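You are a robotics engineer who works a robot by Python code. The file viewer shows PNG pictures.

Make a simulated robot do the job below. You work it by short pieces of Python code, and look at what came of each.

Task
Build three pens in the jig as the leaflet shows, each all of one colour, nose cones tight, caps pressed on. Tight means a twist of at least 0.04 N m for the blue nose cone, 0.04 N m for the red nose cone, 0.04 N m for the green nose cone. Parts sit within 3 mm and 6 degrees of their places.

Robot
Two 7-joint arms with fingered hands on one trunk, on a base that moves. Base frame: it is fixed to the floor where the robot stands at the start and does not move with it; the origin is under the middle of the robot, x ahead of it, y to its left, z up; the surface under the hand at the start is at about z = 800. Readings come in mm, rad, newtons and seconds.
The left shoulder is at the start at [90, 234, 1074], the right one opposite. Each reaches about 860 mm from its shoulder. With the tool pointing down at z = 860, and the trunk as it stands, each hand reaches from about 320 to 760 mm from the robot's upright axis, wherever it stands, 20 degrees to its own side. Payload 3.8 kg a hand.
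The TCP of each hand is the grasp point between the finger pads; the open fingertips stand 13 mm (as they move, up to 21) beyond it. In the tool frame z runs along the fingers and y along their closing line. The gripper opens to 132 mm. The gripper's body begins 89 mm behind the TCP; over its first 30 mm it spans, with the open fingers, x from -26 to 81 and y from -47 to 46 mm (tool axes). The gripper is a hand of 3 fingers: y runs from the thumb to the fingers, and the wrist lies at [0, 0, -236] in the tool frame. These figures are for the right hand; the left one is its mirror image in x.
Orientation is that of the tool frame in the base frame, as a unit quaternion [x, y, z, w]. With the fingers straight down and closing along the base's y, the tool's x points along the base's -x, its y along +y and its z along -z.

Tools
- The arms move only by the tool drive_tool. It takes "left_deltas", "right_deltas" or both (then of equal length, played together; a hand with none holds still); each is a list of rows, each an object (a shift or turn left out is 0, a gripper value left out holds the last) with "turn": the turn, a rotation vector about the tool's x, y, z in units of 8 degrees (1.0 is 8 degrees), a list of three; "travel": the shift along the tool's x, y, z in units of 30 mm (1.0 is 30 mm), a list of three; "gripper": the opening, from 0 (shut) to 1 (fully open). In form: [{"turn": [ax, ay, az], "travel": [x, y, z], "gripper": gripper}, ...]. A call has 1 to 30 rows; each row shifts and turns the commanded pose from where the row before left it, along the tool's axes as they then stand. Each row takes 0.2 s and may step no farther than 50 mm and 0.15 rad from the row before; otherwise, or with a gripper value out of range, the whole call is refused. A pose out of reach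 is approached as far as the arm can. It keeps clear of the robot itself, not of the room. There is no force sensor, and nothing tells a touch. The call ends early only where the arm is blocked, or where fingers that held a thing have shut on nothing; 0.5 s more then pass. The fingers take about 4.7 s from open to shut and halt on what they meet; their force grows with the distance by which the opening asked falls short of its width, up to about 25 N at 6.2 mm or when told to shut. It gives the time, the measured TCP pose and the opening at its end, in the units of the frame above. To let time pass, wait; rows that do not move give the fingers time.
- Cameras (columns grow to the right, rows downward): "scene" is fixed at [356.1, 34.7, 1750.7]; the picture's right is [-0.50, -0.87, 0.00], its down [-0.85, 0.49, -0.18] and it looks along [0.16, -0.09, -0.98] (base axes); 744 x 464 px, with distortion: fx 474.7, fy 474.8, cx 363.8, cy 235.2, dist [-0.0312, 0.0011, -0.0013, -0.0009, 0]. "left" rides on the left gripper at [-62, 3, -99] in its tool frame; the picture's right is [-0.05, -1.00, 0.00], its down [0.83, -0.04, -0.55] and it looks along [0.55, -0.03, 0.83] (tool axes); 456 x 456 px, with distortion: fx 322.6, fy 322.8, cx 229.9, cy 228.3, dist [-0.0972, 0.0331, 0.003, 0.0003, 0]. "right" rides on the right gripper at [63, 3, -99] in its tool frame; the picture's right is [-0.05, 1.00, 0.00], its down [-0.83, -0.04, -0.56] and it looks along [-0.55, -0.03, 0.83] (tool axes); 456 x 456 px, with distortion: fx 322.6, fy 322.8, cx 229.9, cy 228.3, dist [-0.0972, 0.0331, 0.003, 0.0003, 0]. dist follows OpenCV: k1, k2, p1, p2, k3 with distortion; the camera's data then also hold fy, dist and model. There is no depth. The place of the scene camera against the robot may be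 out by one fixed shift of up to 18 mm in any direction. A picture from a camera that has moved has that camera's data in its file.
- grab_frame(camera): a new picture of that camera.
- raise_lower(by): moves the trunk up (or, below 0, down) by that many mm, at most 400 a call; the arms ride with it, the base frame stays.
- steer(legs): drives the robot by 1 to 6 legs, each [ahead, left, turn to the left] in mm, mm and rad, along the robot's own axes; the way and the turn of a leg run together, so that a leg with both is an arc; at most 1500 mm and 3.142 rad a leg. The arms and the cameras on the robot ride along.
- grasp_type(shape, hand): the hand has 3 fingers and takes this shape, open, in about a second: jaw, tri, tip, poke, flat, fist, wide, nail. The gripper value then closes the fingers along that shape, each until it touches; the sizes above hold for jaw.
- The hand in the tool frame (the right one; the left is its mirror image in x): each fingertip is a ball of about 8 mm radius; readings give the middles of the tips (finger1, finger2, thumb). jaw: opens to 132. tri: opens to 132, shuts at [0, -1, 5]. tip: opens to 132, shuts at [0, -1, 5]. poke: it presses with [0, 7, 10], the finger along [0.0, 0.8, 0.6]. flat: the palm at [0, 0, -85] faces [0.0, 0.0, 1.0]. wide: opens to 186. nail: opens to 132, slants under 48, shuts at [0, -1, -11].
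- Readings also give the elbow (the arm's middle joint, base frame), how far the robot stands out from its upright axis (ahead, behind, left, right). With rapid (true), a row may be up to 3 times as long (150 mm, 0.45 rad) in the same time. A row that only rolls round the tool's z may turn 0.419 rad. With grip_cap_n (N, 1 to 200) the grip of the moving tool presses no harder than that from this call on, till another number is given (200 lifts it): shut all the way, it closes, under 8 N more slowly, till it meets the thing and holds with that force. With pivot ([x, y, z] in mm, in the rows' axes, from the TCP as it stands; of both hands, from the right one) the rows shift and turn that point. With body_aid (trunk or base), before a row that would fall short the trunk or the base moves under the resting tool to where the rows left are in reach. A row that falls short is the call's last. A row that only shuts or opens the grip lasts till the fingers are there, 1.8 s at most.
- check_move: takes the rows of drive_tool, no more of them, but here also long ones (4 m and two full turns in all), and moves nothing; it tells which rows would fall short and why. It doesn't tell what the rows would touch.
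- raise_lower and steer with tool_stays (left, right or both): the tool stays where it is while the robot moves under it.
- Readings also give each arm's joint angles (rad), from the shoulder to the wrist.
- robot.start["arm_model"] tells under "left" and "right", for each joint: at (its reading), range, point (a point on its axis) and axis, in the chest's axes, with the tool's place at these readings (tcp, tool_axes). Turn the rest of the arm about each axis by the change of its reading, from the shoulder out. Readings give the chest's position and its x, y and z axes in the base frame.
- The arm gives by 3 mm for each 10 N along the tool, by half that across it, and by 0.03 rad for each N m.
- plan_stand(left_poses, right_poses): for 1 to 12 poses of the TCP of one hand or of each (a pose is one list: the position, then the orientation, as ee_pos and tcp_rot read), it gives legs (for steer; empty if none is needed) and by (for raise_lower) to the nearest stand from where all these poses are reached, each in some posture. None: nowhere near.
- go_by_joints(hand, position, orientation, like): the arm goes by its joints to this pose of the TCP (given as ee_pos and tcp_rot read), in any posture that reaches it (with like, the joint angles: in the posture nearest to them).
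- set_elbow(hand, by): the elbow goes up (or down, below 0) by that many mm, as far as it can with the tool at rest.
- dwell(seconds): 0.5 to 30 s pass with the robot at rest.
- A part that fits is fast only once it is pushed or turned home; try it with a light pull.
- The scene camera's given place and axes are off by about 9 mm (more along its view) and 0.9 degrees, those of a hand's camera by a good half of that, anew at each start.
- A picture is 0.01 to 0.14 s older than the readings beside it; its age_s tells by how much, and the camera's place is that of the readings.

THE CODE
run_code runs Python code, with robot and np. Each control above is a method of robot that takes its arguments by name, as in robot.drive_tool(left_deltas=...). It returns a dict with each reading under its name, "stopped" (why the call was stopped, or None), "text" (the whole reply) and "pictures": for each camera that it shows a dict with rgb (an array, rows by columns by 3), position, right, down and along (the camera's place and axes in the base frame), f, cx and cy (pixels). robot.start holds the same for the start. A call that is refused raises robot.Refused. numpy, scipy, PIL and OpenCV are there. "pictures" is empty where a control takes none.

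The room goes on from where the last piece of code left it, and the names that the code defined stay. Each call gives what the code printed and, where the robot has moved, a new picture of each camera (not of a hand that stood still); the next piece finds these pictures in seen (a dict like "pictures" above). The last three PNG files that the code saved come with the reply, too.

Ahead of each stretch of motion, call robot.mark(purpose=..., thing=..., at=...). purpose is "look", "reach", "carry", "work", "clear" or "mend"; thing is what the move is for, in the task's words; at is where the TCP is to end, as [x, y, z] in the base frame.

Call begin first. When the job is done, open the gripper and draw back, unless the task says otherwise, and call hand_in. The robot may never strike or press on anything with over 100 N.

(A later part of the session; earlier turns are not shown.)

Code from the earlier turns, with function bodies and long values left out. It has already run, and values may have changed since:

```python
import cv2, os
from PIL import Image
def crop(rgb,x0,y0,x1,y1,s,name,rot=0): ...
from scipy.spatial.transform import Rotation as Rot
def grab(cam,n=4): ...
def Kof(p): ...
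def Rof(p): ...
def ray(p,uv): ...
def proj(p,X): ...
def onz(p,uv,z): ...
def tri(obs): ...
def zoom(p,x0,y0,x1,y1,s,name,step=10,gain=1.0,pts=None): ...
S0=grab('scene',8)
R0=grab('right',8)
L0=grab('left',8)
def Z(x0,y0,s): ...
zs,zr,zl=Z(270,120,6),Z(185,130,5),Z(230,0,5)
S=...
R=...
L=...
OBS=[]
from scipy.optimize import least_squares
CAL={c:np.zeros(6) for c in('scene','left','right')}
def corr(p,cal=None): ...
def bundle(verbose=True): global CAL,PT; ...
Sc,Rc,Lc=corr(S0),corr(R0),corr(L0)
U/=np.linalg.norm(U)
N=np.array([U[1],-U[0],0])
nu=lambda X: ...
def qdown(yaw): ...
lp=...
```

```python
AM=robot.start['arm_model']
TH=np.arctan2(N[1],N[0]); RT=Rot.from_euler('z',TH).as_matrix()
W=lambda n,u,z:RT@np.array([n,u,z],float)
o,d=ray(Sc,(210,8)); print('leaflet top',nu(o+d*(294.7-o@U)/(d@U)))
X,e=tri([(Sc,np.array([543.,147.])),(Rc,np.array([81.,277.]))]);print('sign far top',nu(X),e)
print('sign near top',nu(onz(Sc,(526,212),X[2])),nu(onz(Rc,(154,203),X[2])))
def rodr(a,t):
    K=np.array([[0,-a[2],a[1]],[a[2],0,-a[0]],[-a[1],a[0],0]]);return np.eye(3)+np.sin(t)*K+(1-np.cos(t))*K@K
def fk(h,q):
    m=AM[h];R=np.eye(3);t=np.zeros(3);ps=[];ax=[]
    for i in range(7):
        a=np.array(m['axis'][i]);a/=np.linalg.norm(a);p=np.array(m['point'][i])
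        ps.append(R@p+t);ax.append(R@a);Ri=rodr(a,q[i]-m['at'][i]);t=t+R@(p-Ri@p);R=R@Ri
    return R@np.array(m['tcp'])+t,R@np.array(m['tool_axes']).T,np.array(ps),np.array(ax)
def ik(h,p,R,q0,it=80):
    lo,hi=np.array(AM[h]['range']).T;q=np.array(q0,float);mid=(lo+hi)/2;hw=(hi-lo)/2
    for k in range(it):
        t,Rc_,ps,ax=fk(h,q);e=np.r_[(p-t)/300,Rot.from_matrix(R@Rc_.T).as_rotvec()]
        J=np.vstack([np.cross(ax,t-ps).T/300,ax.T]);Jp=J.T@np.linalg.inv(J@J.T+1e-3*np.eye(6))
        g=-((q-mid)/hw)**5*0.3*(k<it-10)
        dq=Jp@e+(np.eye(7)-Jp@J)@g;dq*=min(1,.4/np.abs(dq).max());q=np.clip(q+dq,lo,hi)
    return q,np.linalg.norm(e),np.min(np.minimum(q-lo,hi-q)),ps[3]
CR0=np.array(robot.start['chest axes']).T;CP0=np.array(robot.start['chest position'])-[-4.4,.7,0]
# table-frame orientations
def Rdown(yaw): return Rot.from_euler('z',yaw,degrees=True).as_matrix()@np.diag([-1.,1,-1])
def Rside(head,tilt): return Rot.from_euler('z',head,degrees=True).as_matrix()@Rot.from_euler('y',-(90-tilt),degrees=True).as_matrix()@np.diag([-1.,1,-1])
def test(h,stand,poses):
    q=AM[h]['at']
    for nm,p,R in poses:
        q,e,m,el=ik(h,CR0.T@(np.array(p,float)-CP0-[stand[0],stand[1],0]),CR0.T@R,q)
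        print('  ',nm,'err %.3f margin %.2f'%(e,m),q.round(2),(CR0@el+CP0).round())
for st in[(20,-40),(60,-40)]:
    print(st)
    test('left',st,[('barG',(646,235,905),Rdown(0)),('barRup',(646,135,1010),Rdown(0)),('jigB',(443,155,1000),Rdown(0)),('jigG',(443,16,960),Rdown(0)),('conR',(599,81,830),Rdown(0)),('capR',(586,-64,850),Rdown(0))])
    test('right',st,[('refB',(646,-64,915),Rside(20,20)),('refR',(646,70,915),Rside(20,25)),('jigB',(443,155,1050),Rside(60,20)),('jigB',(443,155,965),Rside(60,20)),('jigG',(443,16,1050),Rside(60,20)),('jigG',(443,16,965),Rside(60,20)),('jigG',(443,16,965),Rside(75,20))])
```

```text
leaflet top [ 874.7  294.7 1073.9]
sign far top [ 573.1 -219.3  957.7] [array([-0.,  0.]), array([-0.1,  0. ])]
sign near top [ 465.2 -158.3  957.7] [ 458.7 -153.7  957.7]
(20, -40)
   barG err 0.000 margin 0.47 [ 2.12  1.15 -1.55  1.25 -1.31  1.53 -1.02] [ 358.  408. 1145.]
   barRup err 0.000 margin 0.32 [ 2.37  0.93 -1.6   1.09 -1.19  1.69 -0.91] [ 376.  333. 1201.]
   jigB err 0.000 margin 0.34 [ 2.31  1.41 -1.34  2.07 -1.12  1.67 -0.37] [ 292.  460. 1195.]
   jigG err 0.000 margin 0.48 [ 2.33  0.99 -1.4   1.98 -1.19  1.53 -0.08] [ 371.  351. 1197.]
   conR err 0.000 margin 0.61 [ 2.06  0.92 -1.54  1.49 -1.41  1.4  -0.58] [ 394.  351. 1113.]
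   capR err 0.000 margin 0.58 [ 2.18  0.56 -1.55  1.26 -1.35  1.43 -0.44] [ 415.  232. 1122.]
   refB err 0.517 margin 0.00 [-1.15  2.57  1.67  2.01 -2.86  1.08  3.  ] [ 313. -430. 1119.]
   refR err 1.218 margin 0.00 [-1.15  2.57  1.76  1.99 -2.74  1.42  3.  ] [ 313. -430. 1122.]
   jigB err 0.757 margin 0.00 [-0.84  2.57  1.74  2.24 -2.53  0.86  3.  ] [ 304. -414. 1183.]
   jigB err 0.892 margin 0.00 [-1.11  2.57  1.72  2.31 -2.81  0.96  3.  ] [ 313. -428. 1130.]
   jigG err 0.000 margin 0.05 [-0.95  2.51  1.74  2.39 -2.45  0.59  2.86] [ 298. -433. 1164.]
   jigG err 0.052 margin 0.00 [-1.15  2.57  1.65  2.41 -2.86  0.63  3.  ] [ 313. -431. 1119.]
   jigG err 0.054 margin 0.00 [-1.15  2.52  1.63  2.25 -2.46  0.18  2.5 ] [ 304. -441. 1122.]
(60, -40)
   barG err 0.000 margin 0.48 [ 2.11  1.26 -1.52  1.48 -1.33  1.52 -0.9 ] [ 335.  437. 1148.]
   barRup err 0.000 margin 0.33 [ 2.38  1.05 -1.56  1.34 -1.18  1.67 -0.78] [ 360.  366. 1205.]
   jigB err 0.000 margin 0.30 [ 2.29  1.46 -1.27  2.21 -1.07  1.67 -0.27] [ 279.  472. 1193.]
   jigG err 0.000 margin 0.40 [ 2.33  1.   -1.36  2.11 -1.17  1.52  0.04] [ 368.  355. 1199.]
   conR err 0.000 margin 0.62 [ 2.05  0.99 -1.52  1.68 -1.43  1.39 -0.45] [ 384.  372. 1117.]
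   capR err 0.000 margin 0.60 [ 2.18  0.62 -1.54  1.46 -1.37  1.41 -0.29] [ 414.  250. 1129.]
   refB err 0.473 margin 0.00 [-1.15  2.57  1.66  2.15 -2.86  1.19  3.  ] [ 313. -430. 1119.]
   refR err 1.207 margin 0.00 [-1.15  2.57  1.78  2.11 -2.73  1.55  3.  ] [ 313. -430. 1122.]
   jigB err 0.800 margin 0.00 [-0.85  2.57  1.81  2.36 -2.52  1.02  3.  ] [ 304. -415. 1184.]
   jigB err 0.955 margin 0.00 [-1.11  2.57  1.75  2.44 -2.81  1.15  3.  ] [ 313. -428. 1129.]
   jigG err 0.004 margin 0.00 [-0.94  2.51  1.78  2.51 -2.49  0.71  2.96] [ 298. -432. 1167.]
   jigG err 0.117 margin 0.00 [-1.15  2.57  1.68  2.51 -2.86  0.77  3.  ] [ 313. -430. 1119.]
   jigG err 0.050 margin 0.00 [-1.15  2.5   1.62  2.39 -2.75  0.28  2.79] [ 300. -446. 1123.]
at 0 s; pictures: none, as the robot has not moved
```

```python
def Rside(head,tilt): return Rot.from_euler('z',head,degrees=True).as_matrix()@Rot.from_euler('y',-(90-tilt),degrees=True).as_matrix()@np.diag([1.,-1,-1])
print(Rside(0,0).round(2))
def test(h,stand,poses,q=None):
    q=AM[h]['at'] if q is None else q
    for nm,p,R in poses:
        q,e,m,el=ik(h,CR0.T@(np.array(p,float)-CP0-[stand[0],stand[1],0]),CR0.T@R,q)
        print('  ',nm,'err %.3f margin %.2f'%(e,m),q.round(2),(CR0@el+CP0).round(),'wrist',(np.array(p)-236*R[:,2]).round())
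for st in[(20,-40),(40,-60)]:
    print(st)
    test('right',st,[('s',(355,-108,1113),Rdown(19)),('s',(355,-108,1113),Rdown(70)),('s',(355,-108,1113),Rdown(130)),('s',(355,-108,1113),Rdown(190)),('s',(400,-108,1113),Rside(30,60)),('refB',(646,-64,915),Rside(10,25)),('refR',(646,70,915),Rside(20,25)),('jigB',(443,155,1050),Rside(60,25)),('jigB',(443,155,965),Rside(60,25)),('jigG',(443,16,1050),Rside(60,25)),('jigG',(443,16,965),Rside(60,25)),('jigG',(443,16,965),Rside(75,25)),('park',(443,-80,1000),Rside(75,25)),('park',(480,-80,1000),Rside(75,25))])
```

```text
[[ 0.  0.  1.]
 [ 0. -1.  0.]
 [ 1.  0. -0.]]
(20, -40)
   s err 0.213 margin 0.00 [-0.06  2.57  1.33  1.8  -0.62  1.59  2.5 ] [ 214. -396. 1300.] wrist [ 355. -108. 1349.]
   s err 0.205 margin 0.00 [-0.12  2.57  1.4   1.8  -0.65  1.62  1.65] [ 223. -395. 1295.] wrist [ 355. -108. 1349.]
   s err 0.204 margin 0.00 [-0.13  2.57  1.41  1.8  -0.66  1.62  0.6 ] [ 225. -395. 1294.] wrist [ 355. -108. 1349.]
   s err 0.204 margin 0.00 [-0.13  2.57  1.41  1.8  -0.66  1.62 -0.44] [ 225. -395. 1294.] wrist [ 355. -108. 1349.]
   s err 0.000 margin 0.07 [ 0.01  2.5   1.34  2.12 -1.01  1.21 -0.66] [ 198. -415. 1297.] wrist [ 298. -167. 1317.]
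   refB err 0.651 margin 0.00 [-0.96  2.57  1.37  2.01 -2.74  1.23  0.33] [ 311. -422. 1151.] wrist [ 435. -101. 1015.]
   refR err 1.187 margin 0.00 [-0.96  2.57  1.43  1.99 -2.74  1.29  0.32] [ 311. -421. 1154.] wrist [ 445.   -3. 1015.]
   jigB err 0.730 margin 0.00 [-0.59  2.57  1.53  2.19 -2.44  0.7   0.03] [ 286. -405. 1226.] wrist [ 336.  -30. 1150.]
   jigB err 0.865 margin 0.00 [-0.84  2.57  1.51  2.28 -2.76  0.85  0.12] [ 306. -415. 1179.] wrist [ 336.  -30. 1065.]
   jigG err 0.000 margin 0.04 [-0.58  2.52  1.43  2.35 -2.31  0.48 -0.22] [ 279. -417. 1222.] wrist [ 336. -169. 1150.]
   jigG err 0.045 margin 0.00 [-0.92  2.57  1.46  2.39 -2.76  0.58 -0.05] [ 310. -420. 1160.] wrist [ 336. -169. 1065.]
   jigG err 0.000 margin 0.03 [-0.95  2.53  1.46  2.23 -2.27  0.18 -0.7 ] [ 305. -429. 1154.] wrist [ 388. -191. 1065.]
   park err 0.000 margin 0.14 [-0.06  2.42  0.49  2.31 -2.15 -0.31 -0.69] [ 213. -446. 1261.] wrist [ 388. -287. 1100.]
   park err 0.000 margin 0.08 [-0.15  2.49  0.54  2.16 -2.23 -0.38 -0.6 ] [ 232. -430. 1261.] wrist [ 425. -287. 1100.]
(40, -60)
   s err 0.263 margin 0.00 [-0.04  2.57  1.35  1.82 -0.58  1.56  2.56] [ 210. -395. 1303.] wrist [ 355. -108. 1349.]
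   s err 0.256 margin 0.00 [-0.1   2.57  1.43  1.82 -0.62  1.59  1.71] [ 219. -395. 1297.] wrist [ 355. -108. 1349.]
   s err 0.256 margin 0.00 [-0.11  2.57  1.45  1.82 -0.63  1.6   0.67] [ 221. -395. 1296.] wrist [ 355. -108. 1349.]
   s err 0.256 margin 0.00 [-0.11  2.57  1.45  1.82 -0.63  1.6  -0.38] [ 221. -395. 1296.] wrist [ 355. -108. 1349.]
   s err 0.000 margin 0.02 [ 0.03  2.55  1.38  2.13 -0.99  1.21 -0.58] [ 197. -400. 1307.] wrist [ 298. -167. 1317.]
   refB err 0.737 margin 0.00 [-0.97  2.57  1.4   2.07 -2.73  1.34  0.36] [ 311. -422. 1151.] wrist [ 435. -101. 1015.]
   refR err 1.285 margin 0.00 [-0.94  2.57  1.44  2.05 -2.73  1.4   0.38] [ 310. -421. 1157.] wrist [ 445.   -3. 1015.]
   jigB err 0.838 margin 0.00 [-0.55  2.57  1.53  2.23 -2.46  0.77  0.12] [ 282. -404. 1233.] wrist [ 336.  -30. 1150.]
   jigB err 0.990 margin 0.00 [-0.8   2.57  1.51  2.33 -2.77  0.96  0.19] [ 304. -414. 1186.] wrist [ 336.  -30. 1065.]
   jigG err 0.043 margin 0.00 [-0.57  2.57  1.47  2.38 -2.37  0.57 -0.11] [ 285. -405. 1227.] wrist [ 336. -169. 1150.]
   jigG err 0.183 margin 0.00 [-0.89  2.57  1.47  2.43 -2.79  0.69  0.02] [ 309. -418. 1166.] wrist [ 336. -169. 1065.]
   jigG err 0.043 margin 0.00 [-0.98  2.57  1.51  2.28 -2.47  0.28 -0.5 ] [ 312. -422. 1149.] wrist [ 388. -191. 1065.]
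   park err 0.000 margin 0.14 [-0.14  2.4   0.64  2.37 -1.99 -0.19 -0.83] [ 219. -451. 1251.] wrist [ 388. -287. 1100.]
   park err 0.000 margin 0.09 [-0.18  2.47  0.63  2.24 -2.13 -0.28 -0.69] [ 234. -432. 1257.] wrist [ 425. -287. 1100.]
at 0 s; pictures: none, as the robot has not moved
```

```python
for st in[(20,-40),(40,-60)]:
    print(st)
    test('right',st,[('pre',(520,-90,1010),Rside(15,30)),('refB',(646,-64,915),Rside(10,25)),('refR',(646,70,915),Rside(20,25)),('jigB',(443,155,1050),Rside(60,25)),('jigB',(443,155,965),Rside(60,25)),('jigB',(443,155,965),Rside(40,25)),('jigG',(443,16,1050),Rside(60,25)),('jigG',(443,16,965),Rside(60,25)),('jigG',(443,16,965),Rside(75,25)),('park',(443,-80,1000),Rside(75,25)),('park',(480,-80,1000),Rside(75,25))],q=[1.5,1.2,-1.0,1.9,-1,0.3,0])
```

```text
(20, -40)
   pre err 0.000 margin 0.01 [ 2.21  1.11 -1.38  2.51 -2.36  1.52  0.16] [ 360. -393. 1170.] wrist [ 323. -143. 1128.]
   refB err 0.000 margin 0.10 [ 2.1   0.89 -1.68  2.07 -2.76  1.31  0.28] [ 397. -341. 1118.] wrist [ 435. -101. 1015.]
   refR err 0.000 margin 0.16 [ 2.2   0.59 -1.72  1.8  -2.7   1.16  0.27] [ 414. -240. 1128.] wrist [ 445.   -3. 1015.]
   jigB err 0.000 margin 0.33 [ 2.04  0.63 -1.07  2.19 -2.37  1.12 -0.44] [ 416. -267. 1096.] wrist [ 336.  -30. 1150.]
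   jigB err 0.000 margin 0.24 [ 1.74  0.54 -1.09  2.21 -2.62  1.15 -0.53] [ 408. -266.  994.] wrist [ 336.  -30. 1065.]
   jigB err 0.000 margin 0.23 [ 2.33  0.45 -1.56  2.2  -2.64  1.38  0.29] [ 403. -186. 1163.] wrist [ 279.   18. 1065.]
   jigG err 0.000 margin 0.04 [ 1.72  1.02 -0.74  2.47 -2.14  1.09 -0.67] [ 369. -407. 1052.] wrist [ 336. -169. 1150.]
   jigG err 0.000 margin 0.01 [ 1.29  0.78 -0.62  2.5  -2.38  1.21 -0.93] [ 338. -385.  910.] wrist [ 336. -169. 1065.]
   jigG err 0.000 margin 0.15 [ 1.32  0.94 -0.63  2.36 -1.97  0.89 -1.29] [ 331. -422.  945.] wrist [ 388. -191. 1065.]
   park err 0.000 margin 0.12 [ 1.14  1.29 -0.35  2.39 -1.48  0.78 -1.6 ] [ 261. -507.  998.] wrist [ 388. -287. 1100.]
   park err 0.000 margin 0.25 [ 1.21  1.25 -0.42  2.26 -1.43  0.8  -1.71] [ 276. -496.  997.] wrist [ 425. -287. 1100.]
(40, -60)
   pre err 0.016 margin 0.00 [ 2.31  1.02 -1.44  2.51 -2.33  1.57  0.28] [ 369. -362. 1191.] wrist [ 323. -143. 1128.]
   refB err 0.000 margin 0.13 [ 2.18  0.82 -1.75  2.09 -2.73  1.37  0.37] [ 403. -315. 1135.] wrist [ 435. -101. 1015.]
   refR err 0.000 margin 0.19 [ 2.26  0.52 -1.76  1.81 -2.67  1.2   0.34] [ 411. -215. 1140.] wrist [ 445.   -3. 1015.]
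   jigB err 0.000 margin 0.34 [ 2.1   0.57 -1.12  2.18 -2.4   1.15 -0.35] [ 417. -241. 1111.] wrist [ 336.  -30. 1150.]
   jigB err 0.000 margin 0.20 [ 1.84  0.49 -1.18  2.21 -2.66  1.17 -0.4 ] [ 414. -241. 1019.] wrist [ 336.  -30. 1065.]
   jigB err 0.000 margin 0.26 [ 2.4   0.36 -1.58  2.17 -2.6   1.4   0.36] [ 392. -154. 1177.] wrist [ 279.   18. 1065.]
   jigG err 0.000 margin 0.01 [ 1.78  0.93 -0.79  2.5  -2.21  1.17 -0.57] [ 385. -379. 1057.] wrist [ 336. -169. 1150.]
   jigG err 0.038 margin 0.00 [ 1.36  0.73 -0.72  2.51 -2.47  1.27 -0.82] [ 353. -363.  918.] wrist [ 336. -169. 1065.]
   jigG err 0.000 margin 0.11 [ 1.32  0.84 -0.64  2.41 -2.08  0.99 -1.21] [ 340. -396.  927.] wrist [ 388. -191. 1065.]
   park err 0.000 margin 0.05 [ 1.18  1.21 -0.36  2.46 -1.63  0.84 -1.44] [ 276. -493.  984.] wrist [ 388. -287. 1100.]
   park err 0.000 margin 0.18 [ 1.25  1.23 -0.46  2.34 -1.55  0.78 -1.56] [ 285. -490.  998.] wrist [ 425. -287. 1100.]
at 0 s; pictures: none, as the robot has not moved
```

```python
for st in[(0,-40),(-20,-50)]:
    print(st)
    test('left',st,[('barG',(646,235,905),Rdown(0)),('barGup',(646,235,965),Rdown(0)),('barRup',(646,135,965),Rdown(0)),('jigB',(443,155,1000),Rdown(0)),('conR',(599,81,830),Rdown(0)),('capR',(586,-64,850),Rdown(0)),('capRup',(586,-64,900),Rdown(0))])
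    test('right',st,[('ready',(400,-110,990),Rside(60,35)),('pre',(560,-80,980),Rside(15,35)),('refB',(646,-64,915),Rside(15,35)),('refR',(646,70,915),Rside(20,35)),('jigB',(443,155,1050),Rside(60,35)),('jigB',(443,155,965),Rside(60,35)),('jigG',(443,16,1050),Rside(60,35)),('jigG',(443,16,965),Rside(60,35)),('jigG',(443,16,965),Rside(75,35))],q=[1.5,1.2,-1.0,1.9,-1,0.3,0])
```

```text
(0, -40)
   barG err 0.000 margin 0.46 [ 2.13  1.08 -1.56  1.12 -1.31  1.54 -1.08] [ 370.  390. 1142.] wrist [ 646.  235. 1141.]
   barGup err 0.000 margin 0.37 [ 2.25  1.07 -1.6   1.04 -1.25  1.64 -1.12] [ 367.  379. 1171.] wrist [ 646.  235. 1201.]
   barRup err 0.000 margin 0.38 [ 2.29  0.89 -1.59  1.03 -1.23  1.62 -0.95] [ 389.  325. 1175.] wrist [ 646.  135. 1201.]
   jigB err 0.000 margin 0.34 [ 2.32  1.38 -1.38  2.   -1.14  1.67 -0.42] [ 299.  454. 1196.] wrist [ 443.  155. 1236.]
   conR err 0.000 margin 0.60 [ 2.06  0.88 -1.54  1.38 -1.4   1.4  -0.65] [ 399.  339. 1111.] wrist [ 599.   81. 1066.]
   capR err 0.000 margin 0.57 [ 2.17  0.52 -1.55  1.14 -1.34  1.44 -0.51] [ 415.  219. 1118.] wrist [ 586.  -64. 1086.]
   capRup err 0.000 margin 0.50 [ 2.26  0.54 -1.55  1.12 -1.27  1.5  -0.54] [ 410.  218. 1148.] wrist [ 586.  -64. 1136.]
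   ready err 0.154 margin 0.00 [ 1.22  1.44 -0.33  2.51 -1.73  0.94 -1.05] [ 247. -522. 1047.] wrist [ 303. -277. 1125.]
   pre err 0.000 margin 0.24 [ 2.13  1.07 -1.39  2.27 -2.35  1.36  0.  ] [ 371. -388. 1146.] wrist [ 373. -130. 1115.]
   refB err 0.000 margin 0.36 [ 2.01  0.94 -1.47  1.95 -2.5   1.15 -0.08] [ 392. -361. 1101.] wrist [ 459. -114. 1050.]
   refR err 0.000 margin 0.44 [ 2.18  0.59 -1.6   1.66 -2.42  1.08 -0.01] [ 415. -242. 1125.] wrist [ 464.    4. 1050.]
   jigB err 0.000 margin 0.49 [ 2.17  0.65 -1.12  2.03 -2.07  1.08 -0.58] [ 411. -261. 1140.] wrist [ 346.  -12. 1185.]
   jigB err 0.000 margin 0.43 [ 2.    0.61 -1.21  2.08 -2.31  1.06 -0.52] [ 418. -262. 1077.] wrist [ 346.  -12. 1100.]
   jigG err 0.000 margin 0.19 [ 1.95  1.07 -0.91  2.32 -1.88  1.05 -0.76] [ 370. -401. 1114.] wrist [ 346. -151. 1185.]
   jigG err 0.000 margin 0.13 [ 1.66  0.98 -0.9   2.39 -2.16  1.09 -0.77] [ 371. -401. 1028.] wrist [ 346. -151. 1100.]
   jigG err 0.000 margin 0.25 [ 1.68  1.07 -0.93  2.26 -1.8   0.83 -1.24] [ 358. -423. 1044.] wrist [ 393. -171. 1100.]
(-20, -50)
   barG err 0.000 margin 0.45 [ 2.13  1.02 -1.57  0.96 -1.3   1.56 -1.18] [ 380.  372. 1137.] wrist [ 646.  235. 1141.]
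   barGup err 0.000 margin 0.35 [ 2.24  1.   -1.61  0.87 -1.26  1.66 -1.22] [ 378.  359. 1166.] wrist [ 646.  235. 1201.]
   barRup err 0.000 margin 0.36 [ 2.28  0.83 -1.6   0.87 -1.23  1.64 -1.05] [ 395.  308. 1170.] wrist [ 646.  135. 1201.]
   jigB err 0.000 margin 0.34 [ 2.32  1.37 -1.4   1.93 -1.16  1.67 -0.49] [ 300.  452. 1195.] wrist [ 443.  155. 1236.]
   conR err 0.000 margin 0.59 [ 2.06  0.86 -1.54  1.27 -1.39  1.41 -0.73] [ 401.  332. 1108.] wrist [ 599.   81. 1066.]
   capR err 0.000 margin 0.55 [ 2.17  0.51 -1.55  1.04 -1.33  1.45 -0.6 ] [ 416.  215. 1115.] wrist [ 586.  -64. 1086.]
   capRup err 0.000 margin 0.49 [ 2.25  0.52 -1.56  1.01 -1.27  1.52 -0.62] [ 411.  212. 1143.] wrist [ 586.  -64. 1136.]
   ready err 0.042 margin 0.00 [ 1.33  1.4  -0.47  2.51 -1.76  0.94 -1.05] [ 266. -511. 1049.] wrist [ 303. -277. 1125.]
   pre err 0.000 margin 0.33 [ 2.13  1.03 -1.4   2.19 -2.35  1.32 -0.03] [ 377. -377. 1145.] wrist [ 373. -130. 1115.]
   refB err 0.000 margin 0.38 [ 2.03  0.9  -1.49  1.85 -2.48  1.1  -0.1 ] [ 397. -347. 1103.] wrist [ 459. -114. 1050.]
   refR err 0.000 margin 0.47 [ 2.19  0.55 -1.61  1.55 -2.4   1.02 -0.05] [ 415. -228. 1124.] wrist [ 464.    4. 1050.]
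   jigB err 0.000 margin 0.57 [ 2.18  0.63 -1.13  1.94 -2.05  1.04 -0.64] [ 412. -255. 1139.] wrist [ 346.  -12. 1185.]
   jigB err 0.000 margin 0.51 [ 2.    0.59 -1.22  2.   -2.29  1.01 -0.57] [ 418. -256. 1078.] wrist [ 346.  -12. 1100.]
   jigG err 0.000 margin 0.27 [ 1.97  1.04 -0.95  2.24 -1.88  1.02 -0.8 ] [ 375. -392. 1116.] wrist [ 346. -151. 1185.]
   jigG err 0.000 margin 0.21 [ 1.71  0.97 -0.95  2.31 -2.15  1.03 -0.8 ] [ 376. -394. 1036.] wrist [ 346. -151. 1100.]
   jigG err 0.000 margin 0.34 [ 1.74  1.05 -1.    2.18 -1.76  0.79 -1.29] [ 366. -413. 1053.] wrist [ 393. -171. 1100.]
at 0 s; pictures: none, as the robot has not moved
```

```python
robot.mark(purpose='reach',thing='blue barrel',at=W(428,15,1019).round().tolist())
r=robot.steer(legs=[[-13,-44,-0.327]]);print(r['text'])
```

```text
clock: 1.8
left_ee_pos: [409.9, -123.5, 1020.3]
left_tcp_rot: [0.163, 0.987, -0.002, 0.0]
left_gripper_width: 131.8
left_shape: jaw
left_fingertips: [[-12.7, 73.7, 5.3], [11.6, 74.9, 5.2], [0.3, -75.0, 3.8]]
left_joint angles: [2.138, 0.888, -0.972, 1.826, -1.258, 1.906, -0.068]
left_elbow: [455.4, 153.8, 1148.8]
right_ee_pos: [194.8, -344.3, 1114.5]
right_tcp_rot: [0.163, 0.987, -0.001, 0.0]
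right_gripper_width: 132.0
right_shape: jaw
right_fingertips: [[12.2, 74.8, 5.3], [-12.0, 74.3, 3.8], [-0.2, -75.3, 3.5]]
right_joint angles: [0.648, 2.491, 0.517, 2.042, -0.496, 1.606, 2.431]
right_elbow: [-67.5, -481.0, 1310.6]
trunk travel left (down, up): [-366.0, 116.0]
robot x, y, heading: [-17.3, -38.7, -0.328]
stands out: [522.0, 280.0, 402.0, 510.0]
chest position: [20.5, -55.4, 1064.6]
chest axes: [[0.8384, -0.2856, -0.4643], [0.3226, 0.9466, 0.0003], [0.4394, -0.15, 0.8857]]
at 2 s; pictures: scene, right, left
```

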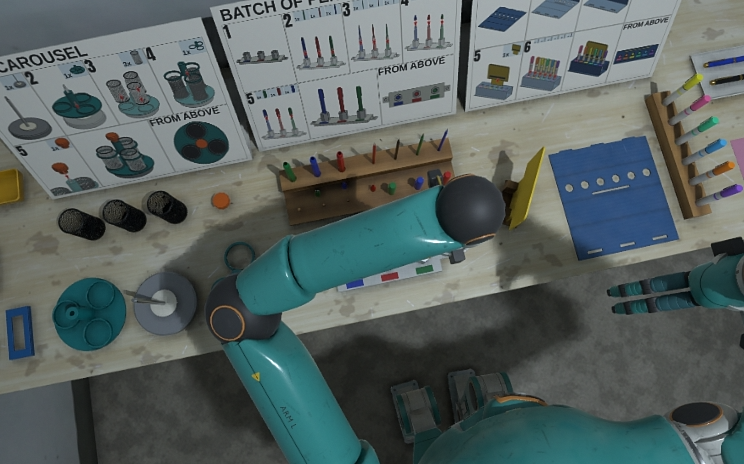

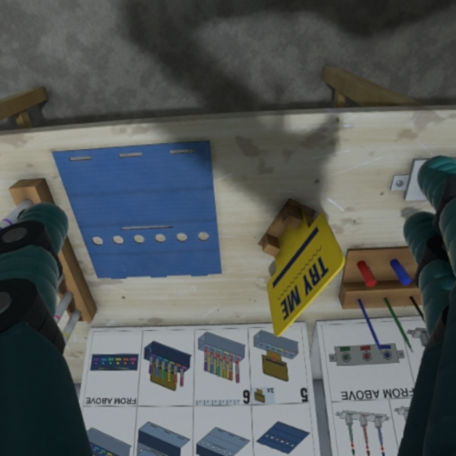

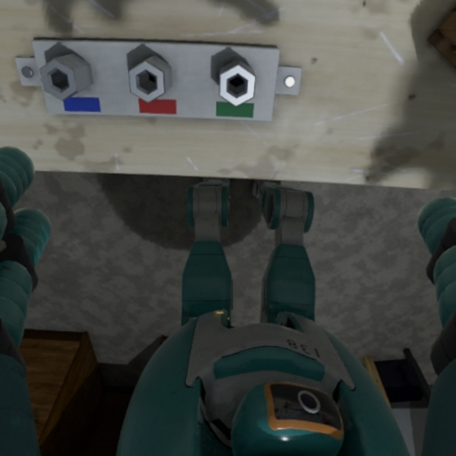

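```python
ST=r
def pose(h,r=None):
    r=ST if r is None else r
    return RT.T@np.array(r[h+'_ee_pos']),RT.T@Rot.from_quat(r[h+'_tcp_rot']).as_matrix()
CMD={h:pose(h) for h in('left','right')}
def shot(cam,n=5):
    p=grab(cam,n);p['cam']=cam;p['st']={k:v for k,v in ST.items() if k!='pictures'};return p
def mkrows(h,wps,step=35,ang=0.13,grip=None,start=None):
    p,R=CMD[h] if start is None else start;rows=[]
    for w in wps:
        p1=np.array(w[0],float);R1=R if w[1] is None else w[1];o=w[2] if len(w)>2 else {}
        rv=Rot.from_matrix(R.T@R1).as_rotvec();n=o.get('n') or max(1,int(np.ceil(max(np.linalg.norm(p1-p)/o.get('step',step),np.linalg.norm(rv)/o.get('ang',ang))-1e-6)))
        p0,R0_=p,R;g=o.get('grip',grip)
        for i in range(1,n+1):
            pn=p0+(p1-p0)*i/n;Rn=R0_@Rot.from_rotvec(rv*i/n).as_matrix()
            row={'travel':(R.T@(pn-p)/30).tolist(),'turn':(Rot.from_matrix(R.T@Rn).as_rotvec()/np.radians(8)).tolist()}
            if g is not None: row['gripper']=float(g)/132
            rows.append(row);p,R=pn,Rn
    return rows,(p,R)
def rep(h):
    p,R=pose(h);print(h,'t',ST['clock'],'pos',p.round(1),'err',(p-CMD[h][0]).round(1),'rot err deg',np.degrees(Rot.from_matrix(R@CMD[h][1].T).as_rotvec()).round(2),'w',ST[h+'_gripper_width'],'q',ST[h+'_joint angles'],'tips',ST[h+'_fingertips'],'stopped',ST['stopped'])
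def go(h,wps,step=35,ang=0.13,grip=None,**kw):
    global ST
    rows,end=mkrows(h,wps,step,ang,grip)
    ST=robot.drive_tool(**{h+'_deltas':rows},**kw);CMD[h]=end;rep(h)
    if ST['stopped']: print(ST['text'])
    return ST
def chk(h,wps,**kw):
    rows,end=mkrows(h,wps,**kw);print(len(rows),robot.check_move(**{h+'_deltas':rows})['text'])
def grip(h,w,n=1,**kw):
    global ST
    ST=robot.drive_tool(**{h+'_deltas':[{'gripper':w/132}]*n},**kw);rep(h);return ST
def mark(purpose,thing,p): robot.mark(purpose=purpose,thing=thing,at=W(*p).round(1).tolist())
def pj(p,X): return proj(corr(p),np.atleast_2d(np.array(X,float))@RT.T)
def oz(p,uv,z): return RT.T@onz(corr(p),uv,z)
L1=shot('left');R1=shot('right');S1=shot('scene')
zoom(L1,10,25,310,135,5,'a.png',gain=1.2,pts=proj(corr(L1),[PT[k] for k in PT if k[0]=='l' or k[:4] in('sock','bolt')]))
wp=[((520,100,1015),Rdown(0)),((610,170,1005),None),((646.6,185.4,975),None,{'step':20})]
chk('left',wp,step=25)
mark('reach','blue barrel',(646.6,185.4,905))
go('left',wp,step=25,grip=36)
print(ST['text'])
```

```text
14 every row is in reach
left fingertips at the last pose, as now bent (base frame): [[709.0, 33.0, 970.0], [686.0, 41.0, 970.0], [649.0, -104.0, 971.0]]
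left t 5.0 pos [648.1 187.2 974.4] err [ 1.5  1.8 -0.6] rot err deg [ 0.23  0.04 -0.23] w 36.6 q [2.159, 0.932, -1.325, 0.942, -1.436, 1.77, -1.066] tips [[-12.0, 25.7, 5.4], [12.1, 25.8, 5.3], [0.2, -27.1, 4.4]] stopped None
clock: 5.0
left_ee_pos: [673.9, -31.3, 974.4]
left_tcp_rot: [0.165, 0.986, 0.002, 0.0]
left_gripper_width: 36.6
left_shape: jaw
left_fingertips: [[-12.0, 25.7, 5.4], [12.1, 25.8, 5.3], [0.2, -27.1, 4.4]]
left_joint angles: [2.159, 0.932, -1.325, 0.942, -1.436, 1.77, -1.066]
left_elbow: [456.5, 162.6, 1148.7]
right_ee_pos: [194.9, -344.2, 1114.6]
right_tcp_rot: [0.164, 0.986, -0.001, 0.0]
right_gripper_width: 132.0
right_shape: jaw
right_fingertips: [[12.2, 74.8, 5.3], [-12.0, 74.3, 3.8], [-0.2, -75.3, 3.5]]
right_joint angles: [0.646, 2.491, 0.517, 2.044, -0.496, 1.604, 2.431]
right_elbow: [-67.5, -481.0, 1310.6]
left joints allow a turn about the tool's z of: [1.92, -4.014]
trunk travel left (down, up): [-366.0, 116.0]
robot x, y, heading: [-17.4, -38.8, -0.328]
stands out: [740.0, 280.0, 412.0, 510.0]
chest position: [20.6, -55.3, 1064.9]
chest axes: [[0.8385, -0.286, -0.4638], [0.3228, 0.9465, 0.0], [0.439, -0.1498, 0.8859]]
at 5 s; pictures: scene, left, a.png
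```

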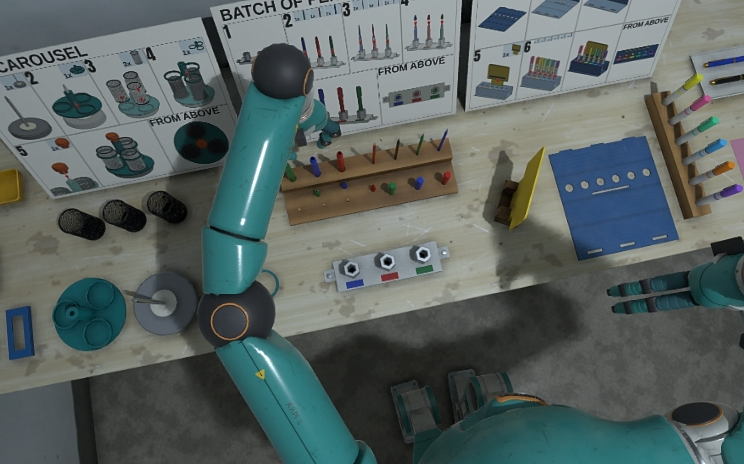

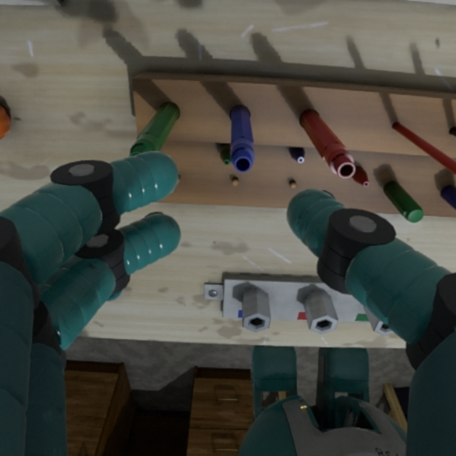

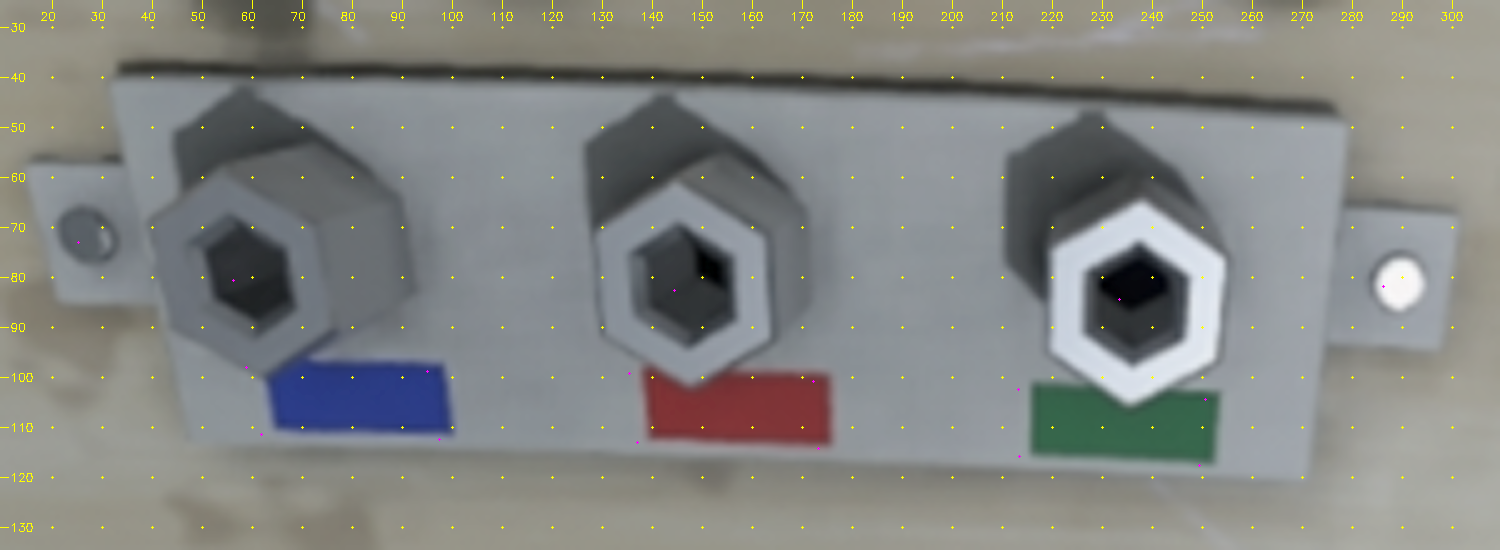

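```python
L2=shot('left',8);S2=shot('scene',8)
print(L2['position'],Rot.from_quat(ST['left_tcp_rot']).inv().apply(L2['position']-ST['left_ee_pos']), Rot.from_quat(ST['left_tcp_rot']).as_matrix().T@Rof(L2))
zoom(L2,120,65,290,225,7,'a.png',gain=1.7,pts=proj(corr(L2),list(PT.values())))
zoom(L2,276,90,456,240,7,'b.png',gain=1.7,pts=proj(corr(L2),list(PT.values())))
zoom(L2,195,260,400,345,7,'c.png',gain=1.4,pts=proj(corr(L2),list(PT.values())))
```

```text
[ 732.3  -49.6 1072.8] [-61.11118893   2.09859219 -98.4328629 ] [[-0.05279601  0.82961078  0.55587405]
 [-0.99862465 -0.0436774  -0.029669  ]
 [-0.00027571 -0.55662896  0.83065666]]
at 5 s; pictures: a.png, b.png, c.png
```

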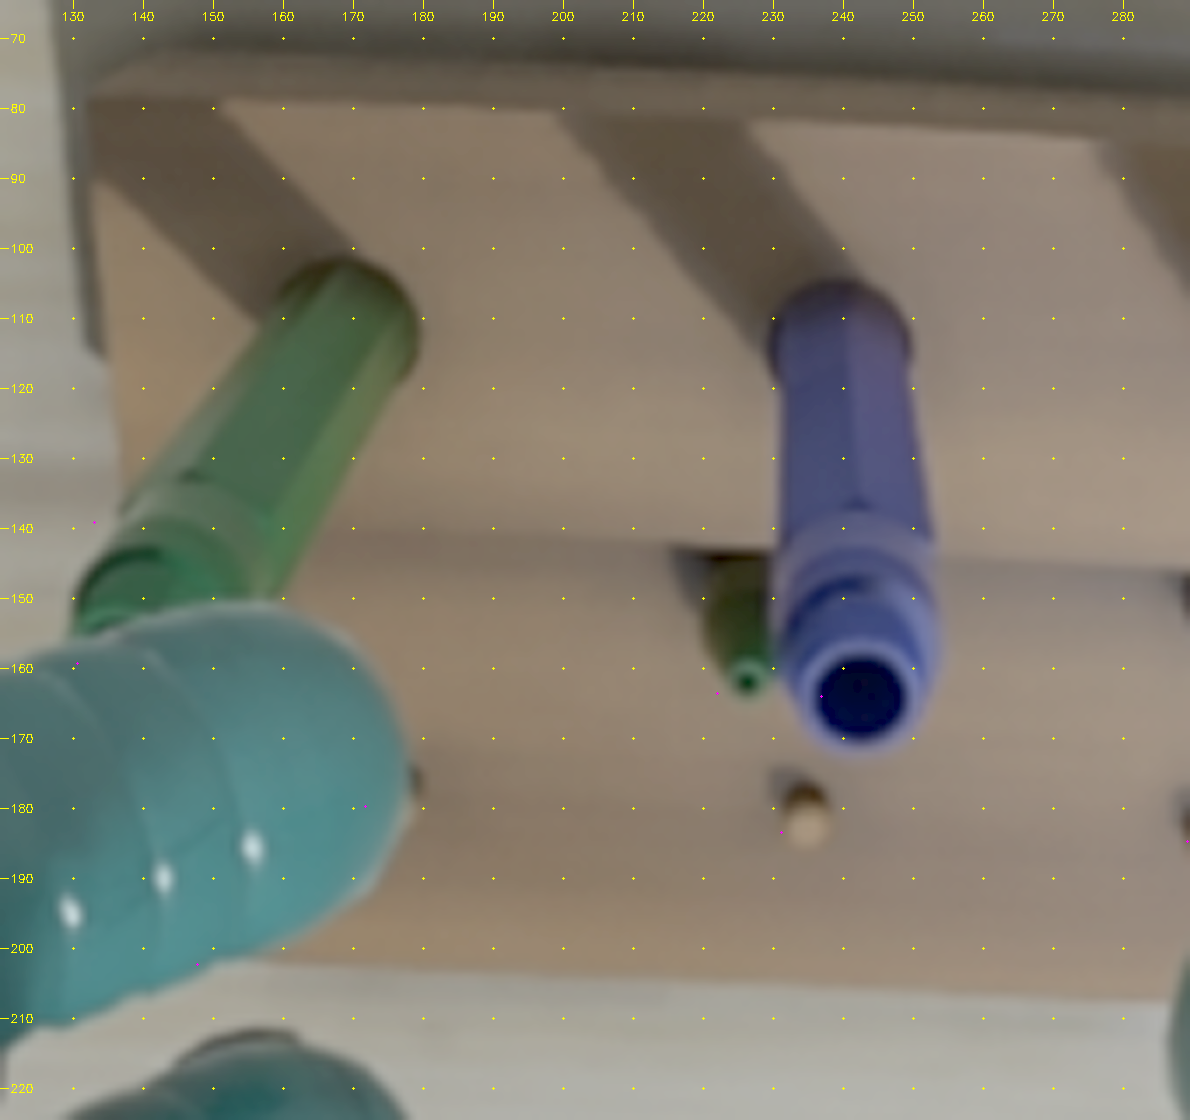

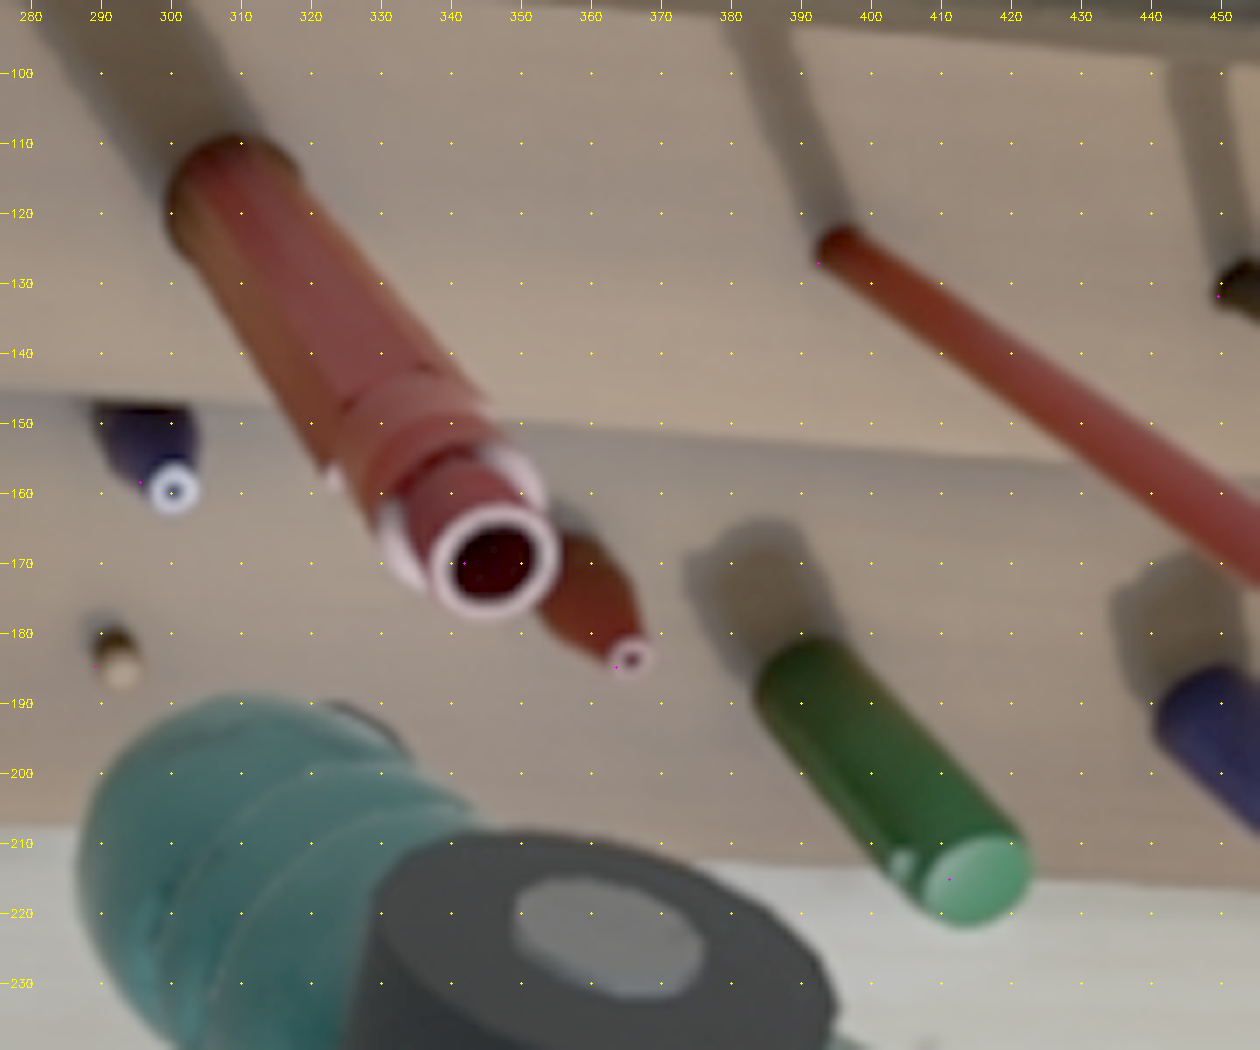

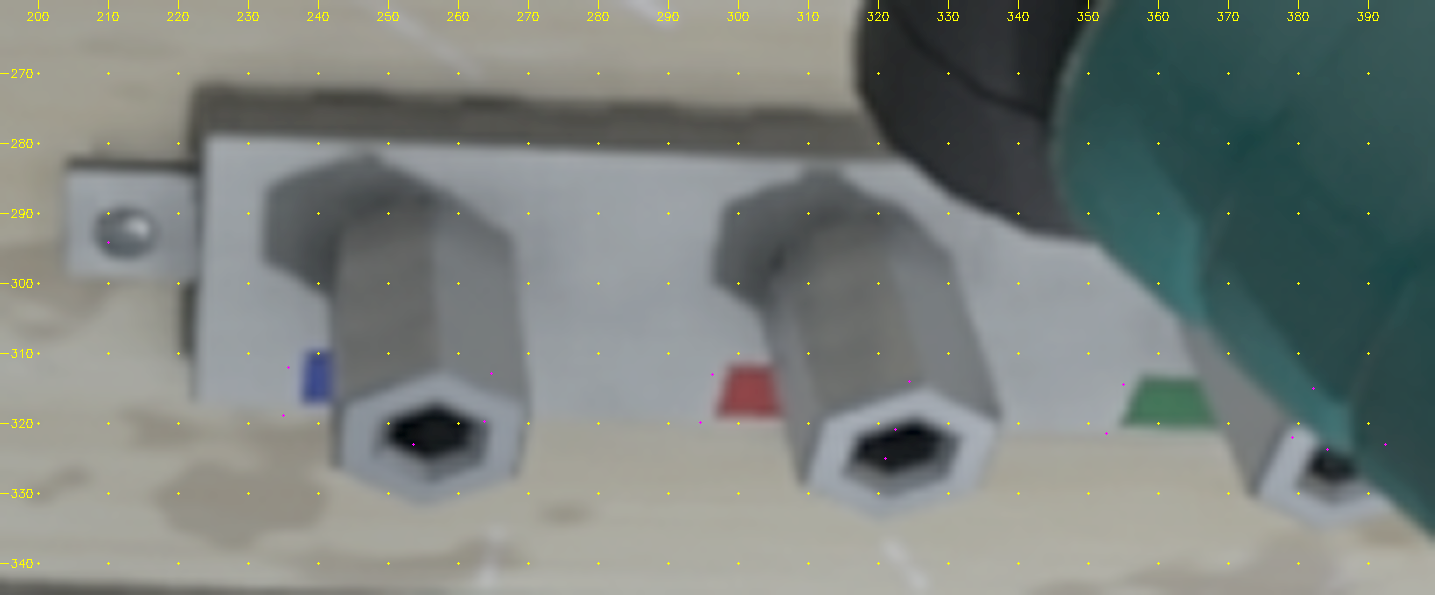

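```python
print(L2['rd'])
MNT={}
for h in('left','right'):
    Rt=Rot.from_quat(robot.start[h+'_tcp_rot']).as_matrix();p=robot.start['pictures'][h]
    MNT[h]=(Rt.T@(p['position']-robot.start[h+'_ee_pos']),Rt.T@Rof(p));print(h,MNT[h])
for p in(L1,R1):
    h=p['cam'];Rt=Rot.from_quat(p['st'][h+'_tcp_rot']).as_matrix();print(Rt.T@(p['position']-p['st'][h+'_ee_pos']),Rt.T@Rof(p))
p=seen['left'];print(p['position'],L2['position'])
zoom(L2,0,130,230,380,5,'a.png',gain=1.8)
zoom(L2,270,170,456,380,5,'b.png',gain=1.8)
zoom(S2,310,235,460,305,8,'c.png',gain=1.2)
```

```text
{'stopped': None, 'text': 'taken', 'taken': ''}
left (array([-63.2       ,   3.60476958, -98.81520954]), array([[-0.0512    ,  0.8302    ,  0.5552    ],
       [-0.99869321, -0.04462285, -0.02537458],
       [ 0.00369479, -0.55562595,  0.83140815]]))
right (array([ 63.7       ,   3.8971924 , -98.59240281]), array([[-0.0522    , -0.83      , -0.5553    ],
       [ 0.9985992 , -0.04258771, -0.03026234],
       [ 0.0013972 , -0.55618629,  0.83114114]]))
[-63.82959524   3.0938006  -99.67141601] [[-0.05020214  0.83122858  0.55372303]
 [-0.99879149 -0.0431374  -0.02592863]
 [ 0.00247303 -0.55437581  0.83224818]]
[ 61.15239608   4.27125724 -98.12854231] [[-0.05349219 -0.83085758 -0.55393342]
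 [ 0.99851659 -0.04578425 -0.02783365]
 [-0.0022522  -0.55464014  0.83203701]]
[ 732.3  -49.6 1072.8] [ 732.3  -49.6 1072.8]
at 5 s; pictures: a.png, b.png, c.png
```

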